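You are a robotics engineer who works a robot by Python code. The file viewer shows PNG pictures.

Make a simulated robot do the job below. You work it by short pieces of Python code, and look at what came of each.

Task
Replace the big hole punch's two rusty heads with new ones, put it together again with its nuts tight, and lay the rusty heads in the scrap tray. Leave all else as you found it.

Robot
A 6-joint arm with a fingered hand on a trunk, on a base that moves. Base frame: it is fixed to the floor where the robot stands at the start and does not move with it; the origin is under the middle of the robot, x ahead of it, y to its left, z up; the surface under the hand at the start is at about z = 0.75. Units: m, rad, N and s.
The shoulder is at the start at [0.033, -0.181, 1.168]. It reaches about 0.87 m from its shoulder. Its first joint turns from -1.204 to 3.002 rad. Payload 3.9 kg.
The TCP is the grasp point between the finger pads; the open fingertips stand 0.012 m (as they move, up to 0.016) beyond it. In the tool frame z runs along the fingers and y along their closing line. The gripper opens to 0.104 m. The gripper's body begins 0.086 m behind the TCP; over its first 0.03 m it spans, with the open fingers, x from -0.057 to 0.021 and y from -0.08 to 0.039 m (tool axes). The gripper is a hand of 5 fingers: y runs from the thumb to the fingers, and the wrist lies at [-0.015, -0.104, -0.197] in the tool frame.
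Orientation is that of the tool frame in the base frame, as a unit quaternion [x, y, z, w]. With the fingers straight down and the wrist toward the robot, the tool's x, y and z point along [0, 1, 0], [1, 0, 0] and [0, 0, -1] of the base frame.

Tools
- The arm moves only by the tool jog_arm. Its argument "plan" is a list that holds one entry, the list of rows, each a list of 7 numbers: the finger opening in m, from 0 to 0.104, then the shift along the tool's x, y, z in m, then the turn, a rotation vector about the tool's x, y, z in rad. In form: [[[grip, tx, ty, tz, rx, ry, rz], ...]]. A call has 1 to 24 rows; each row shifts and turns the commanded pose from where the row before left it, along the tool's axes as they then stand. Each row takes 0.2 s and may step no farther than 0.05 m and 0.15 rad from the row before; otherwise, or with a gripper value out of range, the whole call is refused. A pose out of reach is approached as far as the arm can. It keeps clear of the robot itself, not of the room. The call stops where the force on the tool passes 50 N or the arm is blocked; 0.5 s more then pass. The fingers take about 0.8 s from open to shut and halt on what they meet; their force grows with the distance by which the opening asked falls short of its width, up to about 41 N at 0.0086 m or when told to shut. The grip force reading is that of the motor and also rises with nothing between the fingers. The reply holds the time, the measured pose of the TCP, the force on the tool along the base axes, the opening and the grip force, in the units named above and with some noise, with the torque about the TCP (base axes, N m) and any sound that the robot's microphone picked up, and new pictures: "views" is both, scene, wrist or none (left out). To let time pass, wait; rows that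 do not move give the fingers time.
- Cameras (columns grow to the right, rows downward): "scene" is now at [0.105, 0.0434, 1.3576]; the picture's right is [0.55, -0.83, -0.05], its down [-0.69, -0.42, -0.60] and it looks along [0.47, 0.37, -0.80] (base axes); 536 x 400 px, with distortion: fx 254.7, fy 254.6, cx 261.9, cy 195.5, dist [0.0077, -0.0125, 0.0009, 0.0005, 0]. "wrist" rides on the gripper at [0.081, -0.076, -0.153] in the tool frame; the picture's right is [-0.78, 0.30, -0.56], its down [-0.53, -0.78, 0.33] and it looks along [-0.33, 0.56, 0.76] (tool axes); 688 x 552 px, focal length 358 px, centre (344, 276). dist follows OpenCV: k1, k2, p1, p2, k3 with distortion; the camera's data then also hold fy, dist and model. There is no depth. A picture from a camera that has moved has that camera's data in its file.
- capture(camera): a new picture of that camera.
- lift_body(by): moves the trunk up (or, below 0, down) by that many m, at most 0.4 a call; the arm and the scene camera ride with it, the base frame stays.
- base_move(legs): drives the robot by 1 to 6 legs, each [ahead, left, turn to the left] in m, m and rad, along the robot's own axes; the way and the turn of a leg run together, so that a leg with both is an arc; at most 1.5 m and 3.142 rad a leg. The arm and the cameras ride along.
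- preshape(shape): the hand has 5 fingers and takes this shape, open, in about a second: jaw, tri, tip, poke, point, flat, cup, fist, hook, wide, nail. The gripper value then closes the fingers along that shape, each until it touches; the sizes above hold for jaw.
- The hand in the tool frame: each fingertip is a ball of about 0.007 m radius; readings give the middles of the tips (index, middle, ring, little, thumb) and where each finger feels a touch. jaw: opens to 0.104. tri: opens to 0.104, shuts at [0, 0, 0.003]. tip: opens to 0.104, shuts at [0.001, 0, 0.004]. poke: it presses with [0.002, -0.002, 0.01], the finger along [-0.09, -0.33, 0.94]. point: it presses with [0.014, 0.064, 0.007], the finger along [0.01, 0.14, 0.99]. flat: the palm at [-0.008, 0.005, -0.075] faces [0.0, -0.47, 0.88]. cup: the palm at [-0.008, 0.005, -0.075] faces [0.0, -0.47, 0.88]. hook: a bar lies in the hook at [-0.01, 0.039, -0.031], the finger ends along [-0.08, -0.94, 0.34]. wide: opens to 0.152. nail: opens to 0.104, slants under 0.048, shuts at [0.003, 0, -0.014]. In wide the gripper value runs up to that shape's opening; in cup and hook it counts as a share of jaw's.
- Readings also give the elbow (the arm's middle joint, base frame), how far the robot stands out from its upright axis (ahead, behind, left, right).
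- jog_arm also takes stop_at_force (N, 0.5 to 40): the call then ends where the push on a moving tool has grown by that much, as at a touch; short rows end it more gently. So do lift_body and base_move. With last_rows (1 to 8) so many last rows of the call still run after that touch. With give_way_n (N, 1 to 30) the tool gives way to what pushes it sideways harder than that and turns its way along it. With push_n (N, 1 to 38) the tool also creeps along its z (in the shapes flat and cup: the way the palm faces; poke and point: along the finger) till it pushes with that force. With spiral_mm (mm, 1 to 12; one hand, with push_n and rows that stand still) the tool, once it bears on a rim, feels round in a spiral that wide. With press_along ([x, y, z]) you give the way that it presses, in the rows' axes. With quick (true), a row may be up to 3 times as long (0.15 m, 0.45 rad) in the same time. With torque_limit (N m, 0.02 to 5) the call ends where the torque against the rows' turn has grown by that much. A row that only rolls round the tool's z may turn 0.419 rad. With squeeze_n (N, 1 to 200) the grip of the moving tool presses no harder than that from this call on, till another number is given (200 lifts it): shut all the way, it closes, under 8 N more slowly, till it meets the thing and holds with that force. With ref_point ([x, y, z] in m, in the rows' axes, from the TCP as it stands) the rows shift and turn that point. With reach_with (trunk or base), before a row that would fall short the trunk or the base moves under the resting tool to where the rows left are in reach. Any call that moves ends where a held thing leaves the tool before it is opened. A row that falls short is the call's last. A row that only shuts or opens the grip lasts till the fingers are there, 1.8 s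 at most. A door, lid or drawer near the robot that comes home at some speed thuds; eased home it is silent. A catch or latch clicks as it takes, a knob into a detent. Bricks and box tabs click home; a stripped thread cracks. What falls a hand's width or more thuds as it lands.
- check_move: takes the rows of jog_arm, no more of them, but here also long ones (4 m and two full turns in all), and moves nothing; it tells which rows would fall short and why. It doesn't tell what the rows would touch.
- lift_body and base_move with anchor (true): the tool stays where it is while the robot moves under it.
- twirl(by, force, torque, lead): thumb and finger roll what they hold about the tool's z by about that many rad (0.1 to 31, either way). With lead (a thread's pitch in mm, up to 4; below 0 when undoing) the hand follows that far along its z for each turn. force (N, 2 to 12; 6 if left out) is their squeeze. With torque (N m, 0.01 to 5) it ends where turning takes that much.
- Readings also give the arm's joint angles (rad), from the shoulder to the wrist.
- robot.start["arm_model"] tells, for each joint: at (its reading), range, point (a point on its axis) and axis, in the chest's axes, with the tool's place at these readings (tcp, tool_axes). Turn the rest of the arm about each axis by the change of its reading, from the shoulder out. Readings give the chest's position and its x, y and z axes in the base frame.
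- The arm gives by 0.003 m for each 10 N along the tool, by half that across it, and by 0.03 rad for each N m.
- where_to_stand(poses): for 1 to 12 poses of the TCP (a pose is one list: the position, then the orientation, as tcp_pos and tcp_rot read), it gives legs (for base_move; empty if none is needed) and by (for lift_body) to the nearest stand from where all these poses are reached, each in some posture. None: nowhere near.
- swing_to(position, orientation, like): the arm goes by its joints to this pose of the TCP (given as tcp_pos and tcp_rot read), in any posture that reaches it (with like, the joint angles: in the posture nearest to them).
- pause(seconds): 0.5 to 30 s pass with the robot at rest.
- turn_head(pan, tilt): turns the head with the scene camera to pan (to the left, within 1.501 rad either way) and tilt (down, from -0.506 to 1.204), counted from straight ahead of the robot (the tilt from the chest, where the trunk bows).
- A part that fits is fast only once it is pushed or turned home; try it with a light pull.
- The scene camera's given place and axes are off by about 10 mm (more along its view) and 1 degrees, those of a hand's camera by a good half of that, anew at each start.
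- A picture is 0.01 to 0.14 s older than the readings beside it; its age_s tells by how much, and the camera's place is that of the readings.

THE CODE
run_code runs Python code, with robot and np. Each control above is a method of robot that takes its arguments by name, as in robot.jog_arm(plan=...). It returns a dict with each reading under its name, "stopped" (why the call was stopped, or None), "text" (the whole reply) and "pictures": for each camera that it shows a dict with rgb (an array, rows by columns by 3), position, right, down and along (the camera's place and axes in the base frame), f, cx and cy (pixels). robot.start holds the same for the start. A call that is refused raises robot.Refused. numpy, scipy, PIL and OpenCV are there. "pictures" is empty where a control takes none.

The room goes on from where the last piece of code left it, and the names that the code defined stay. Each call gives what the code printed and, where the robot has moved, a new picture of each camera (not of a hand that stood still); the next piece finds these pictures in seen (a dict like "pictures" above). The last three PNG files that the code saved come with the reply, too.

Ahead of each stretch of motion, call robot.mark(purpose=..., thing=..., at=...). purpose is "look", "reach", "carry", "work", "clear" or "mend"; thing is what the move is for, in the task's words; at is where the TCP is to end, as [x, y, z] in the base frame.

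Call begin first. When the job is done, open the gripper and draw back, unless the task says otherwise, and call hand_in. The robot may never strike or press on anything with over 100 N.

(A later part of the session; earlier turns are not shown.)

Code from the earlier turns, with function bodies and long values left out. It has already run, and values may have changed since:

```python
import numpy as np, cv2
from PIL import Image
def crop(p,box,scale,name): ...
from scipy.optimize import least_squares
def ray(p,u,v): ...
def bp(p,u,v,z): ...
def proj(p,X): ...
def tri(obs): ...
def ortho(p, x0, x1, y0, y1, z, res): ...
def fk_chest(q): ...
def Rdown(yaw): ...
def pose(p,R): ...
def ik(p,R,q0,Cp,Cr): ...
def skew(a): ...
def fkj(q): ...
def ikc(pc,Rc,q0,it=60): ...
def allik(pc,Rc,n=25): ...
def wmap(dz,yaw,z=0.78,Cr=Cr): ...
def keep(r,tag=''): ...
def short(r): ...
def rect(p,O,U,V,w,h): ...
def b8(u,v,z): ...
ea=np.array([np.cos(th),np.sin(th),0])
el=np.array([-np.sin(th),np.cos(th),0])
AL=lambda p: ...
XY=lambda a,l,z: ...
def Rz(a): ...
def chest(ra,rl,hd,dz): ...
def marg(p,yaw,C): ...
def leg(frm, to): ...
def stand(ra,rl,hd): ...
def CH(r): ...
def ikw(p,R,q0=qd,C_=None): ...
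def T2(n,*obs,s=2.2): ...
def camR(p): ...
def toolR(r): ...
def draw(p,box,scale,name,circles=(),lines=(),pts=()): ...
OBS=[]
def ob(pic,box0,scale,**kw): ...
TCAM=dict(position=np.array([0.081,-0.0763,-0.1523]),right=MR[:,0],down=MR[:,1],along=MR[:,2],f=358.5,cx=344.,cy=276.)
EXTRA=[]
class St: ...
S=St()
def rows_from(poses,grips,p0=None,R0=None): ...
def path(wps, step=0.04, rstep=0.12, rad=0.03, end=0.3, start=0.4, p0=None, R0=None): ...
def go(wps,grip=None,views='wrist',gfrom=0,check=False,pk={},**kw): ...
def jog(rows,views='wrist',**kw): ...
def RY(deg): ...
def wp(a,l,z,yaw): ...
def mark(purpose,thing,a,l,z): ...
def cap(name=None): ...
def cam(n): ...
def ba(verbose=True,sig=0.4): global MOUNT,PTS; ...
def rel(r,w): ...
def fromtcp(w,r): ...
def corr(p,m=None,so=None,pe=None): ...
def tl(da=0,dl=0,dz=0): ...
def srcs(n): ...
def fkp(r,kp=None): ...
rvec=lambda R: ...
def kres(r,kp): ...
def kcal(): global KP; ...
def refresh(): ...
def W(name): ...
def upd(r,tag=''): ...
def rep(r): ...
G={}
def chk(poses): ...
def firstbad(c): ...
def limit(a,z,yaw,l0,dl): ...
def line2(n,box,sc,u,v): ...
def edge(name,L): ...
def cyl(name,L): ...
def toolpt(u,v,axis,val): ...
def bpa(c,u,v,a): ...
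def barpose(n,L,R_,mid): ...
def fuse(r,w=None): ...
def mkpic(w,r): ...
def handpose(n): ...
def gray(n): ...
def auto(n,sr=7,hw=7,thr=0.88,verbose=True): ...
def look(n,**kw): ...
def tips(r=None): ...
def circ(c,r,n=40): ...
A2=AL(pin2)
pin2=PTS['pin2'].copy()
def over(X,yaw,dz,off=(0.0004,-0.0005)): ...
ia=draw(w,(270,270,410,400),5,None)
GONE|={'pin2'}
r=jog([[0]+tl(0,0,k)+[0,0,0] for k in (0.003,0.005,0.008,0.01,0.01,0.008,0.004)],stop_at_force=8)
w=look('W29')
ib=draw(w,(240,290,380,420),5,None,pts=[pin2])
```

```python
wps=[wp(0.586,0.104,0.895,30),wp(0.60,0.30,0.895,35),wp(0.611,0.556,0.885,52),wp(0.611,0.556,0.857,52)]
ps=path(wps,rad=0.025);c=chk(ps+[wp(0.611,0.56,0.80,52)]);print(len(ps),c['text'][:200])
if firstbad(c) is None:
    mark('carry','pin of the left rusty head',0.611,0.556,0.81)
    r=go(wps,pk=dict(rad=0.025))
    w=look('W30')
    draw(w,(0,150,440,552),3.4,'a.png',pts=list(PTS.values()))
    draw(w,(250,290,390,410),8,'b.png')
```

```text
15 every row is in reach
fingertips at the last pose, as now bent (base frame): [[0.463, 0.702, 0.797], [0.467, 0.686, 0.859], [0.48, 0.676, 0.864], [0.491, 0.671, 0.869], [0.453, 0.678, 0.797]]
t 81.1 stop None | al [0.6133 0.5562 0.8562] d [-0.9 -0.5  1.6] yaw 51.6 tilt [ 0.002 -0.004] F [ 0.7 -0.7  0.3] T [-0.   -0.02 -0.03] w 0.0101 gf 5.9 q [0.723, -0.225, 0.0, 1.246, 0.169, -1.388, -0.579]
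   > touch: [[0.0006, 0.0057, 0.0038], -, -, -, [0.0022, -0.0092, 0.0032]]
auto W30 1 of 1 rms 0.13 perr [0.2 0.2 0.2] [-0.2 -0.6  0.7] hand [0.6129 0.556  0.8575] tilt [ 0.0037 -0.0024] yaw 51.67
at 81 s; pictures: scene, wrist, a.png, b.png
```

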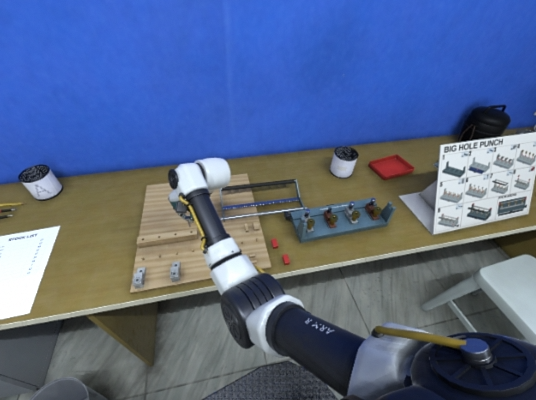

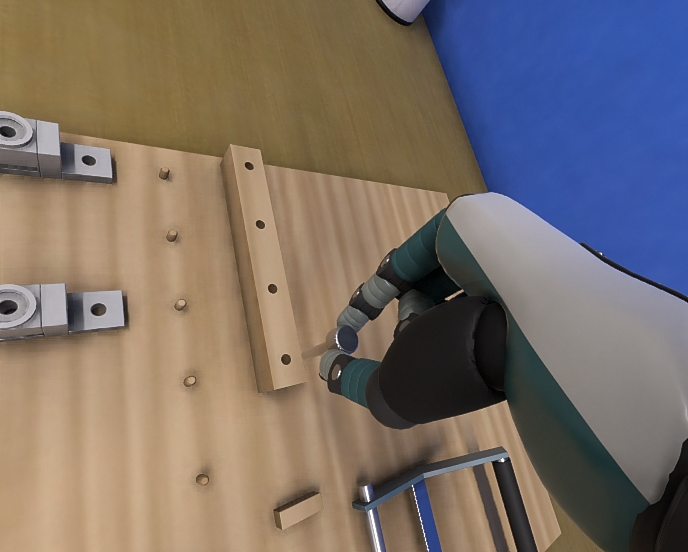

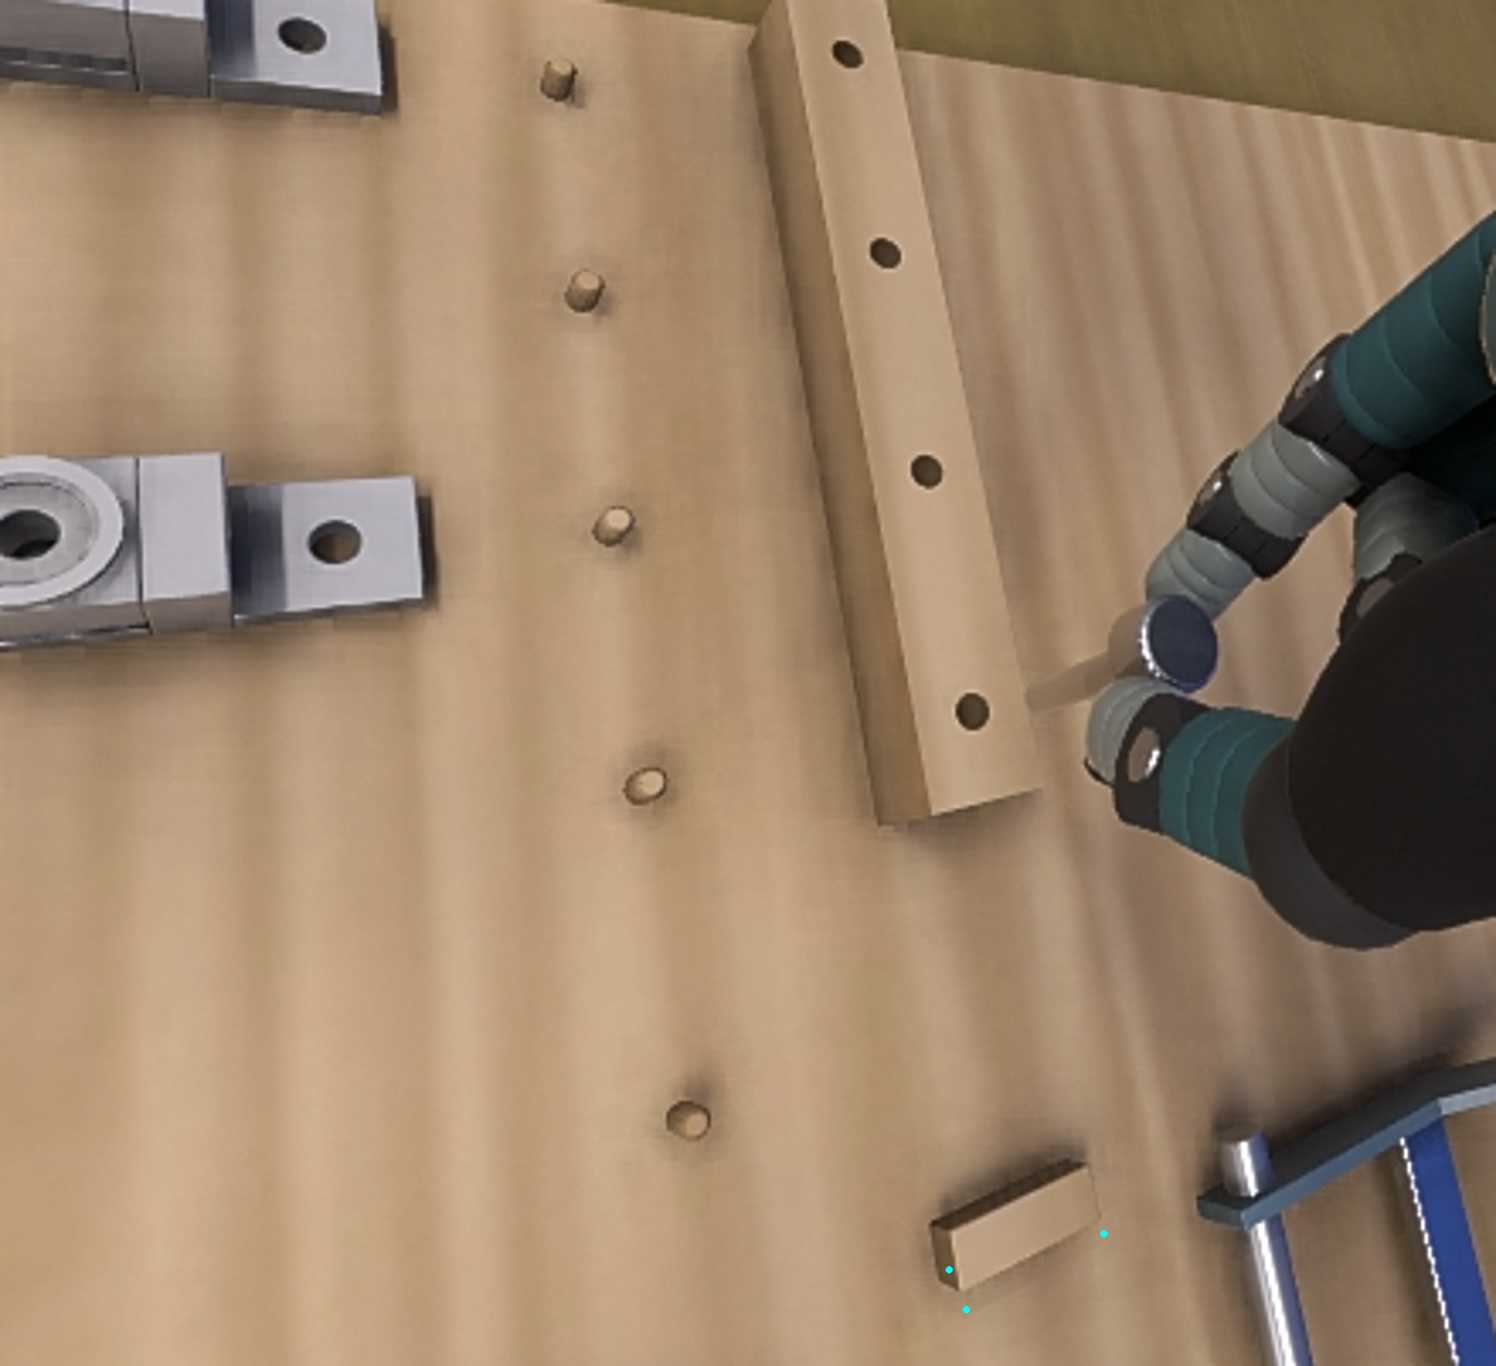

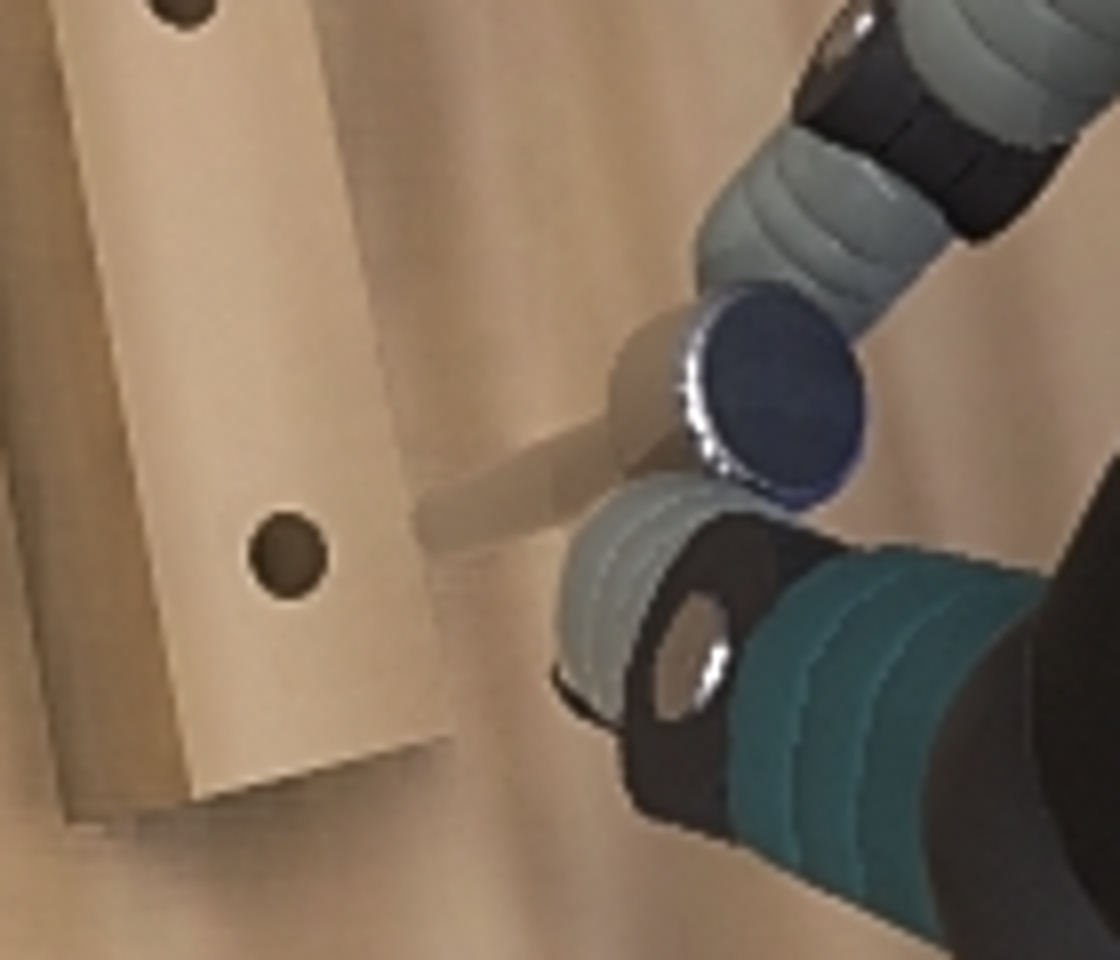

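```python
ob('W30',(0,150),3.4,restC1=(949,1228),restC2=(962,1290),restC3=(1101,1218),hole1=(847,54),hole2=(885,253),hole3=(926,471),hole4=(972,711),peg1=(561,70),peg2=(587,282),peg3=(617,519),peg4=(648,783),peg5=(690,1124))
ob('W30',(0,0),1,boardBL=(446.5,193))
draw(cam('W30'),(260,470,580,552),4,'a.png',pts=list(PTS.values()))
ba(verbose=['rest','board']);w=cam('W30');S.p,S.R=handpose('W30')
zb=PTS['boardFR'][2]
def vert(c,bot,top,z0):
    B=bp(c,*bot,z0);f=lambda h:(proj(c,B+[0,0,h[0]])[0]-top);h=least_squares(f,[0.02]);return B,h.x[0],h.fun
B,h,e=vert(w,(250+65/8,290+822/8),(250+190/8,290+800/8),zb);print(AL(B),h,e)
B,h,e=vert(w,(750/3.4,150+48/3.4),(231,143.5),zb);print(AL(B),h,e)
for z in (0.785,0.788):
    print(z,[AL(bp(w,u/3.4,150+v/3.4,z))[:2] for u,v in ((847,54),(885,253),(926,471),(972,711))])
print([AL(bp(w,u/3.4,150+v/3.4,PTS['peg7'][2]))[:2] for u,v in ((561,70),(587,282),(617,519),(648,783),(690,1124))],AL(PTS['peg7']),AL(PTS['peg8']))
top=toolpt(250+778/8,290+396/8,2,-0.0014);print('top',top)
for z in (0.044,0.046,0.048,0.05): print(z,toolpt(250+440/8,290+531/8,2,z),toolpt(240+322/5,290+333/5,2,z))
```

```text
mount [-0.0008  0.0015  0.003  -0.0055 -0.0039  0.0058] sd [0.0007 0.0006 0.0007 0.0014 0.0015 0.001 ] chi 327 560 extra [ 0.1 -0.1  0.9 -1.   0.7 -0.4 -0.5 -0.2 -0.8  0.1  0.2  0.4 -0.9 -0.7  0.5 -0.4 -0.1]
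soff {}
big residuals [('nut3', 'W25', [-0.5, -1.6])]
W26 [ 0.3 -0.   0.4] [-0.  -0.8  0.8]
W27 [-0.6 -0.7  0.8] [-1.4 -0.4 -0.9]
W28 [-0.3 -0.4  0.3] [ 0.4 -1.1 -0.7]
W29 [ 0.  -0.   0.6] [-0.4 -0.9 -0.1]
W30 [ 0.7 -0.5  0.1] [0.  0.4 2.1]
boardBR [0.8896 0.3206 0.758 ] [0.8 0.7 0.9]
restA1 [0.6213 0.3542 0.7686] [0.4 0.5 0.8]
restA2 [0.6207 0.337  0.7682] [0.6 0.6 1.2]
restA3 [0.5907 0.3379 0.7689] [0.4 0.5 0.8]
restA4 [0.591  0.3553 0.769 ] [0.5 0.5 0.9]
restB1 [0.6218 0.3831 0.7694] [0.5 0.6 0.9]
restB2 [0.6214 0.3738 0.7693] [0.6 0.6 1. ]
restB3 [0.5919 0.3748 0.7698] [0.5 0.5 0.9]
restB4 [0.5923 0.3842 0.7691] [0.5 0.6 0.9]
restC1 [0.595  0.4693 0.7689] [0.6 0.6 1. ]
restC2 [0.5945 0.4597 0.7703] [0.6 0.5 1. ]
restC3 [0.6242 0.4587 0.7695] [0.6 0.6 1. ]
boardFR [0.4515 0.3338 0.7592] [0.4 0.5 1.1]
[0.5999 0.5404 0.7592] 0.026254742211957057 [-0.158  -0.7071]
[0.6058 0.7214 0.7592] 0.027143524865178594 [0.1028 0.0526]
0.785 [array([0.6171, 0.7045]), array([0.6157, 0.6553]), array([0.6142, 0.6061]), array([0.6128, 0.5569])]
0.788 [array([0.6155, 0.7024]), array([0.6142, 0.6538]), array([0.6127, 0.6053]), array([0.6113, 0.5568])]
[array([0.5606, 0.7029]), array([0.5592, 0.6552]), array([0.5579, 0.6068]), array([0.5562, 0.5583]), array([0.5546, 0.5026])] [0.5529 0.405  0.7699] [0.5515 0.356  0.7699]
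top [ 0.0017 -0.001  -0.0014]
0.044 [ 0.0012 -0.002   0.044 ] [ 0.0015 -0.0023  0.044 ]
0.046 [ 0.0004 -0.0012  0.046 ] [ 0.0007 -0.0015  0.046 ]
0.048 [-0.0004 -0.0005  0.048 ] [-0.0001 -0.0008  0.048 ]
0.05 [-0.0012  0.0003  0.05  ] [-0.0009 -0.      0.05  ]
at 81 s; pictures: a.png
```

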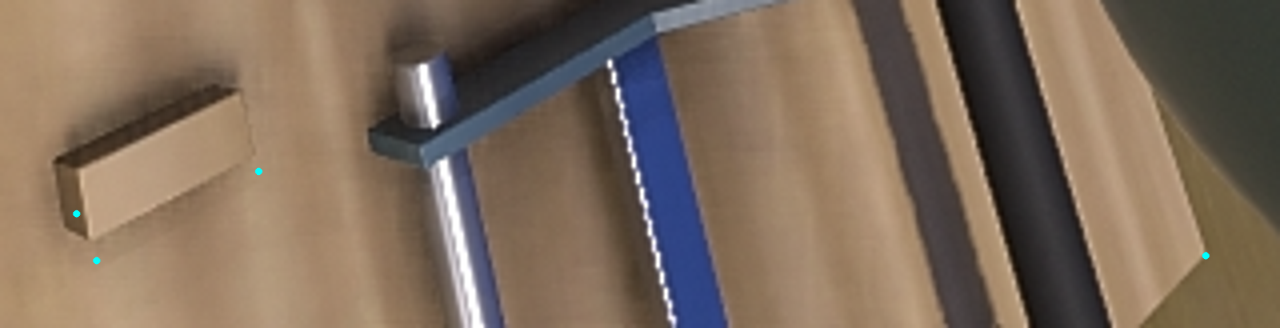

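```python
ob('W30',(260,470),4,boardBR=(1207,257))
ZB=0.7855
H4=bp(cam('W30'),250+288/8,290+555/8,ZB);H3=bp(cam('W30'),926/3.4,150+471/3.4,ZB);print(AL(H4),AL(H3))
def aim(H,t,s_,R):
    d=np.array(t)-corr(TCAM)['position'];d/=np.linalg.norm(d)
    return (H-R@(np.array(t)+s_*d),R)
tp=toolpt(250+440/8,290+531/8,2,0.044)
r=go([aim(H4,tp,0.005,RY(52))],pk=dict(step=0.008))
w=look('W31')
draw(w,(270,310,370,390),12,'a.png',lines=[circ(H4,0.0034)])
```

```text
[0.6126 0.5567 0.7855] [0.6139 0.606  0.7855]
t 82.6 stop None | al [0.6126 0.5584 0.8319] d [-0.2 -1.2  1.8] yaw 52.2 tilt [-0.007 -0.002] F [-0.5  1.  -0.2] T [-0.01 -0.02 -0.01] w 0.0112 gf 8.0 q [0.714, -0.218, 0.0, 1.185, 0.187, -1.33, -0.6]
   > touch: [[0.0013, 0.006, 0.0039], -, -, -, [0.0021, -0.0095, 0.0025]]
auto W31 1 of 1 rms 0.15 perr [ 0.7 -0.3  0.3] [-0.2 -0.1  0.3] hand [0.613  0.5575 0.833 ] tilt [-0.0061  0.0004] yaw 52.17
at 83 s; pictures: scene, wrist, a.png
```

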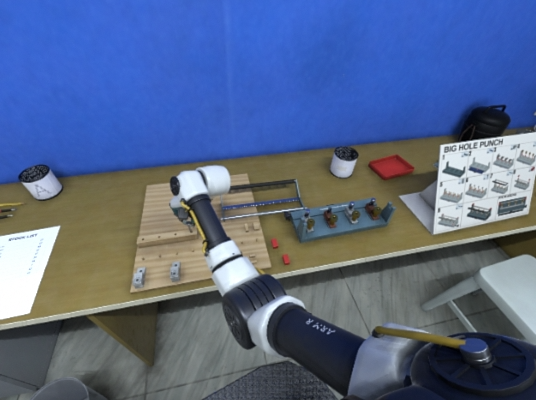

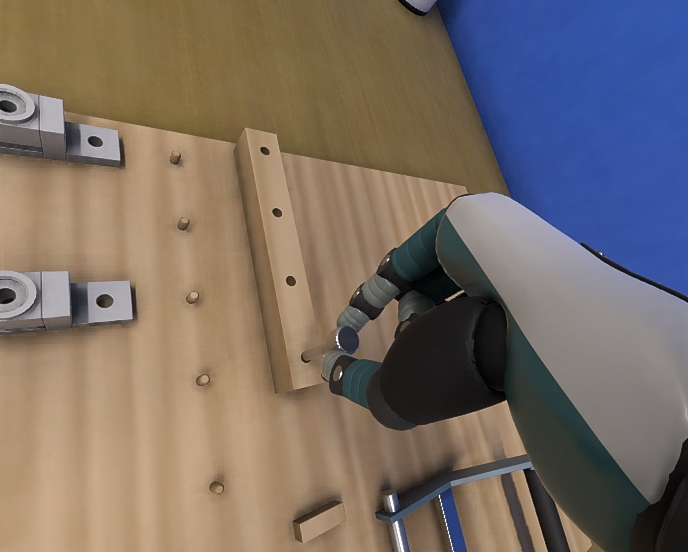

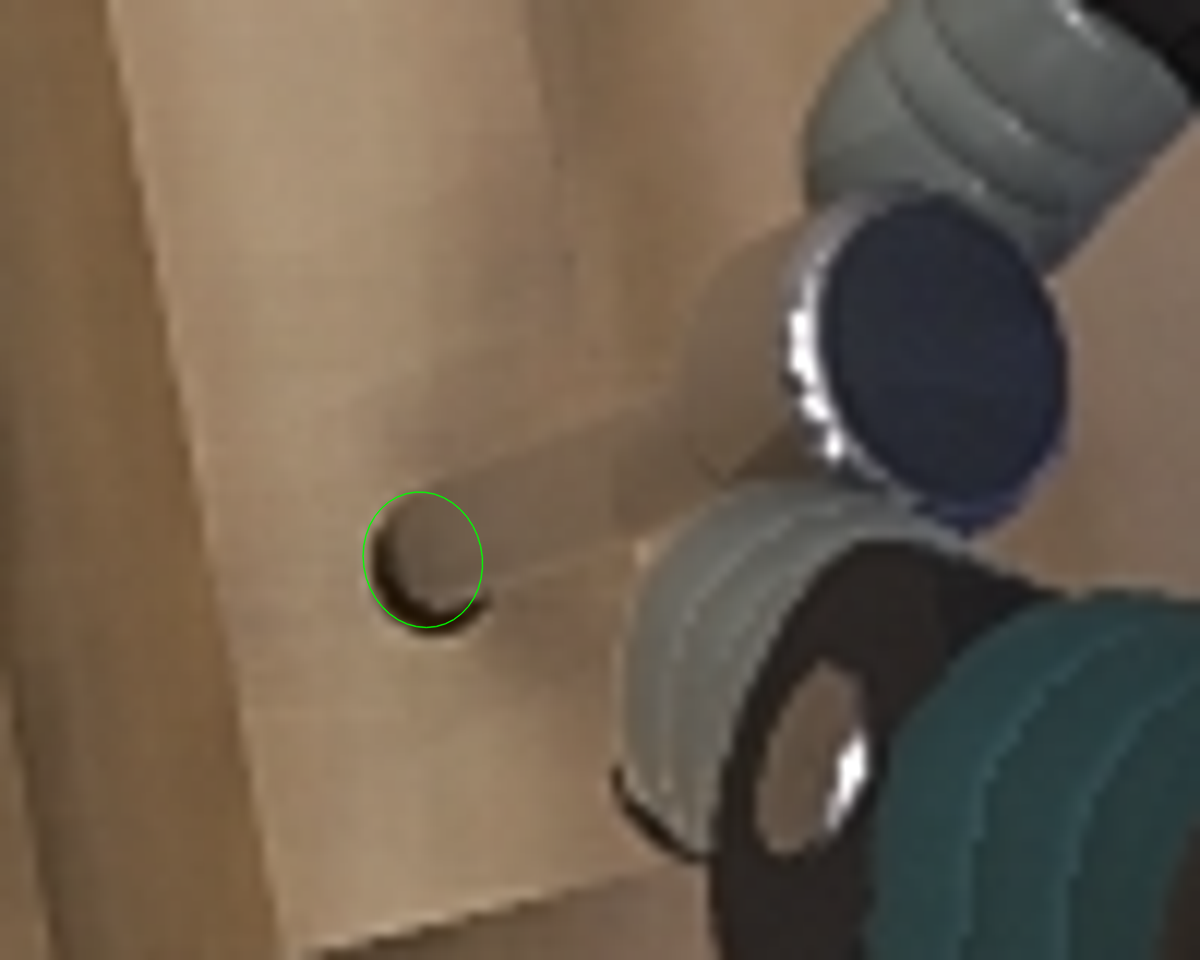

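```python
w=cam('W31');H4=bp(w,270+430/12,310+568/12,ZB);tp=toolpt(270+444/12,310+548/12,2,0.0426);print(AL(H4),tp,'tip now',AL(S.p+S.R@tp))
Rn=S.R.copy()
p1,_=aim(H4,tp,0.002,Rn);p2,_=aim(H4,tp,-0.0006,Rn);print(AL(p1-S.p),AL(p2-S.p))
ps=[(p1,Rn),((p1+p2)/2,Rn),(p2,Rn)]+[(p2-[0,0,k],Rn) for k in (0.0015,0.0035,0.006)]
r=jog(rows_from(ps,[0]*len(ps)),stop_at_force=2.5)
w=look('W32')
draw(w,(270,310,370,390),12,'a.png',lines=[circ(H4,0.0034)])
```

```text
[0.6129 0.5562 0.7855] [ 0.0008 -0.0015  0.0426] tip now [0.6112 0.5567 0.7904]
[ 0.0007 -0.0006 -0.0032] [ 0.002  -0.0005 -0.0054]
t 84.1 stop None | al [0.6142 0.5577 0.82  ] d [-0.   0.1  1.5] yaw 52.1 tilt [-0.009 -0.001] F [ 0.8  0.  -0.3] T [ 0.02  0.03 -0.01] w 0.0112 gf 7.7 q [0.714, -0.211, 0.0, 1.148, 0.197, -1.295, -0.609]
   > touch: [[0.0013, 0.0058, 0.0048], -, -, -, [0.0026, -0.0092, 0.0032]]
auto W32 2 of 2 rms 0.50 perr [ 1.2 -0.6  0.6] [-0.4 -0.1  0.6] hand [0.6152 0.557  0.8218] tilt [-0.0073  0.0013] yaw 52.19
at 84 s; pictures: scene, wrist, a.png
```

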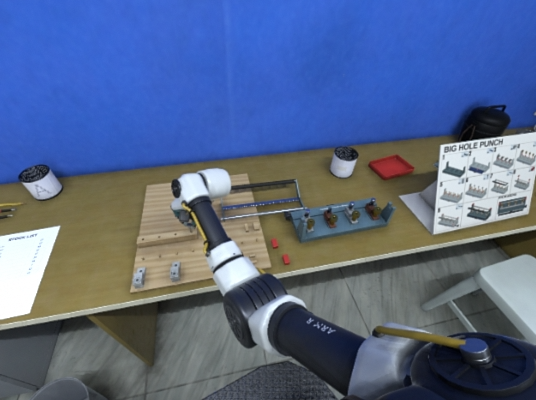

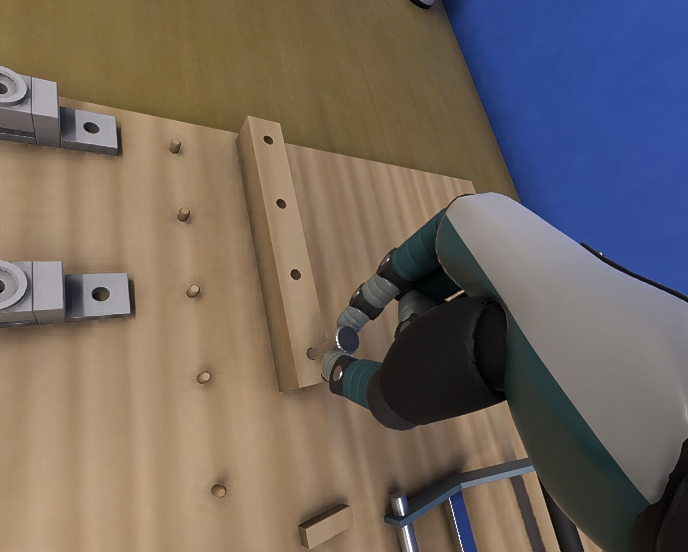

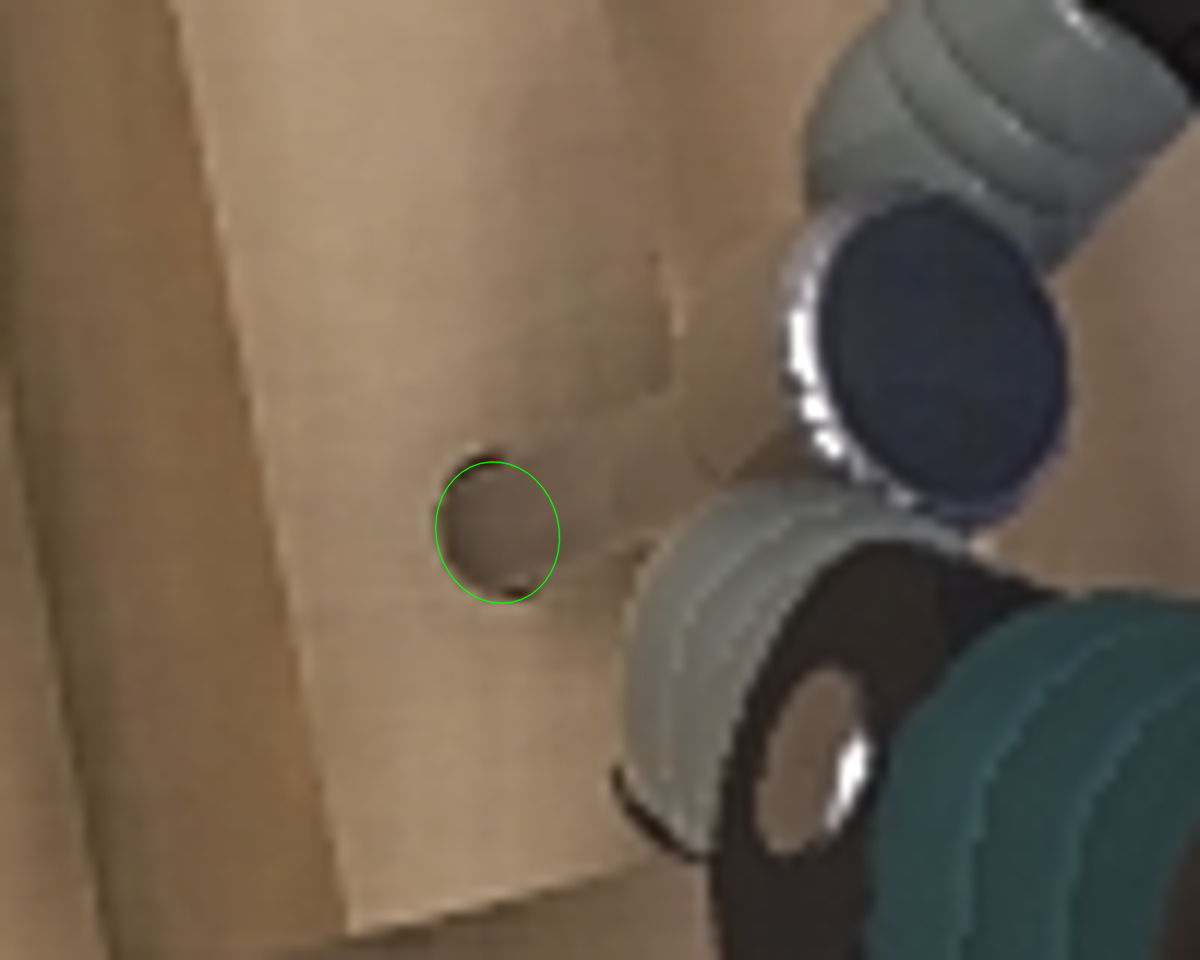

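```python
r=jog([[0]+tl(0,0,-k)+[0,0,0] for k in (0.004,0.004,0.004,0.003,0.002,0.002,0.002,0.002)],stop_at_force=2.5)
w=look('W33');ia=draw(w,(280,290,400,400),6,None)
G['pin2_park']=(S.p.copy(),S.R.copy())
if r['stopped'] and AL(S.p)[2]<0.812:
    mark('clear','pin of the left rusty head',0.615,0.557,0.85)
    r=jog([[0.027,0,0,0,0,0,0]]);w=look('W34');ib=draw(w,(280,290,400,400),6,None);ia=np.hstack([ia,ib])
Image.fromarray(ia).save('a.png')
```

```text
t 86.5 stop stopped in row 8: the force on the tool changed by as much as was asked; the commanded pose now lies on the row's line, as far along as the tool got | al [0.6153 0.5577 0.7996] d [-0.4 -0.2  1.6] yaw 52.1 tilt [-0.006 -0.001] F [ 0.1 -0.   1.3] T [-0.01  0.02  0.01] w 0.0101 gf 6.8 q [0.71, -0.204, 0.0, 1.089, 0.208, -1.232, -0.627]
   > touch: [[0.0015, 0.0069, 0.0034], -, -, -, [0.0027, -0.0089, 0.0027]]
   > stopped in row 8: the force on the tool changed by as much as was asked; the commanded pose now lies on the row's line, as far along as the tool got
auto W33 nothing
t 88.0 stop None | al [0.614  0.559  0.7983] d [ 1.1 -1.7  3. ] yaw 52.2 tilt [-0.01 -0.  ] F [-0.2 -0.   0.5] T [-0.02 -0.    0.01] w 0.0263 gf 0.2 q [0.709, -0.206, 0.0, 1.087, 0.208, -1.232, -0.627]
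   > mean force: [-0.11, -0.35, 0.46]
auto W34 nothing
at 88 s; pictures: scene, wrist, a.png
```

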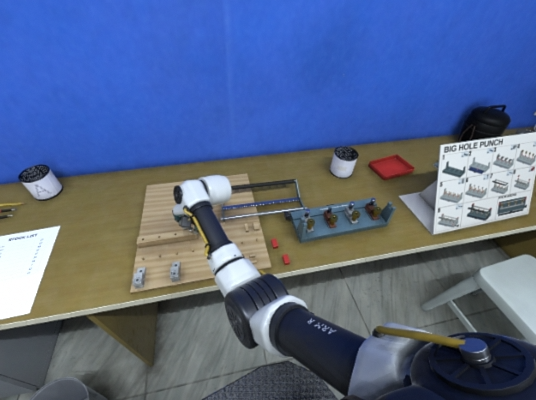

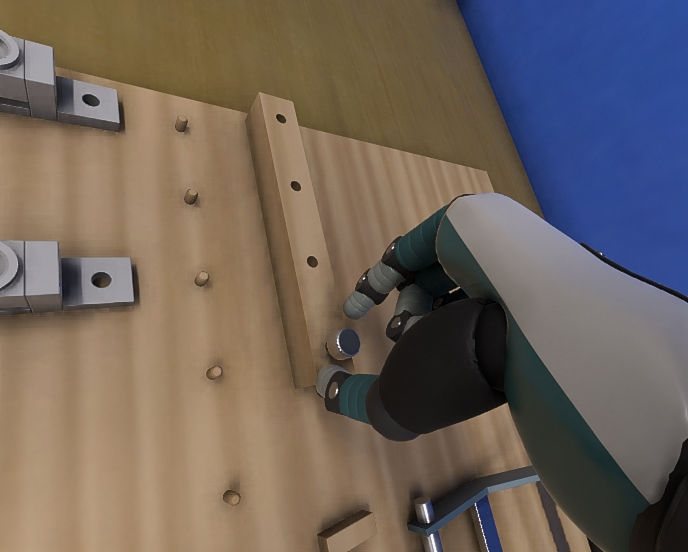

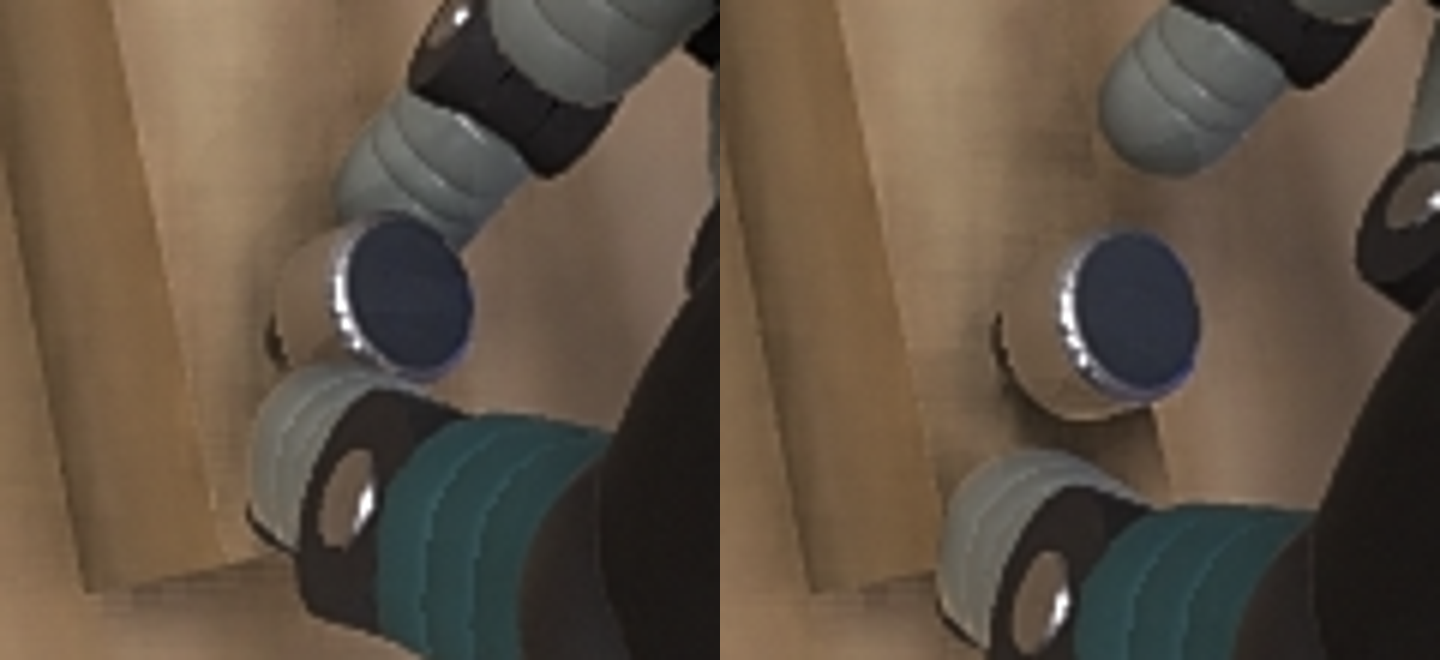

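```python
def blob(n,u,v,rad=8):
    g=gray(n);iu,iv=int(u),int(v);I=g[iv-rad:iv+rad+1,iu-rad:iu+rad+1];bg=np.median(np.r_[I[0],I[-1],I[:,0],I[:,-1]]);lo=I.min()
    Wt=np.clip((bg-I)/(bg-lo)*2.5-0.75,0,1);yy,xx=np.mgrid[-rad:rad+1,-rad:rad+1]
    return iu+0.5+(Wt*xx).sum()/Wt.sum(),iv+0.5+(Wt*yy).sum()/Wt.sum()
OBS[:]=[o for o in OBS if not o[0].startswith('hole')]
for n,L in dict(W30=[(249,166),(260,224),(272,288),(286,359)],W31=[(265,150),(277,212),(290,280)],W34=[(281,118),(295,186),(312,261)]).items():
    for i,(u,v) in enumerate(L): OBS.append(('hole%d'%(i+1),n)+blob(n,u,v))
OBS.append(('hole4','W31',270+430/12,310+568/12));OBS.append(('hole4','W32',270+497/12,310+527/12))
EXTRA.append(lambda D,m:[(D['hole%d'%i][2]-D['boardFR'][2]-0.0265)/0.0006 for i in (1,2,3,4)]+[(D['boardFR'][2]-D['boardBR'][2])/0.0003])
r=go([wp(0.615,0.557,0.85,52),wp(0.605,0.45,0.872,35),wp(0.595,0.02,0.872,-15),over(PTS['pin4'],-20,0.02)],check=True)
mark('reach','pin of the right rusty head',0.5835,-0.06,0.829)
r=go([wp(0.615,0.557,0.85,52),wp(0.605,0.45,0.872,35),wp(0.595,0.02,0.872,-15),over(PTS['pin4'],-20,0.02)],pk=dict(step=0.045))
w=look('W35')
draw(cam('W34'),(0,0,400,552),2.6,'b.png')
draw(w,(100,150,440,450),4,'a.png',circles=[(t,0.007) for t in tips()],pts=[v for k,v in PTS.items() if k not in GONE],lines=[circ(PTS['pin4'],0.007)])
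```

```text
19 every row is in reach
fingertips at the last pose, as now bent (base frame): [[0.6, 0.08, 0.845], [0.574, 0.074, 0.899], [0.569, 0.057, 0.906], [0.567, 0.047, 0.91], [0.557, 0.084, 0.846]]
t 92.1 stop None | al [ 0.5814 -0.0607  0.8503] d [ 0.9 -0.8 -1. ] yaw -20.0 tilt [0.009 0.005] F [ 0.6  0.3 -0.1] T [ 0.03  0.01 -0.01] w 0.0263 gf 0.1 q [0.274, 0.939, 0.0, 1.239, 0.691, -0.979, 0.361]
auto W35 1 of 1 rms 0.10 perr [-0.8 -1.5  0. ] [-0.1  0.1  0.4] hand [ 0.5808 -0.0624  0.8499] tilt [0.0073 0.0043] yaw -19.98
at 92 s; pictures: scene, wrist, b.png, a.png
```

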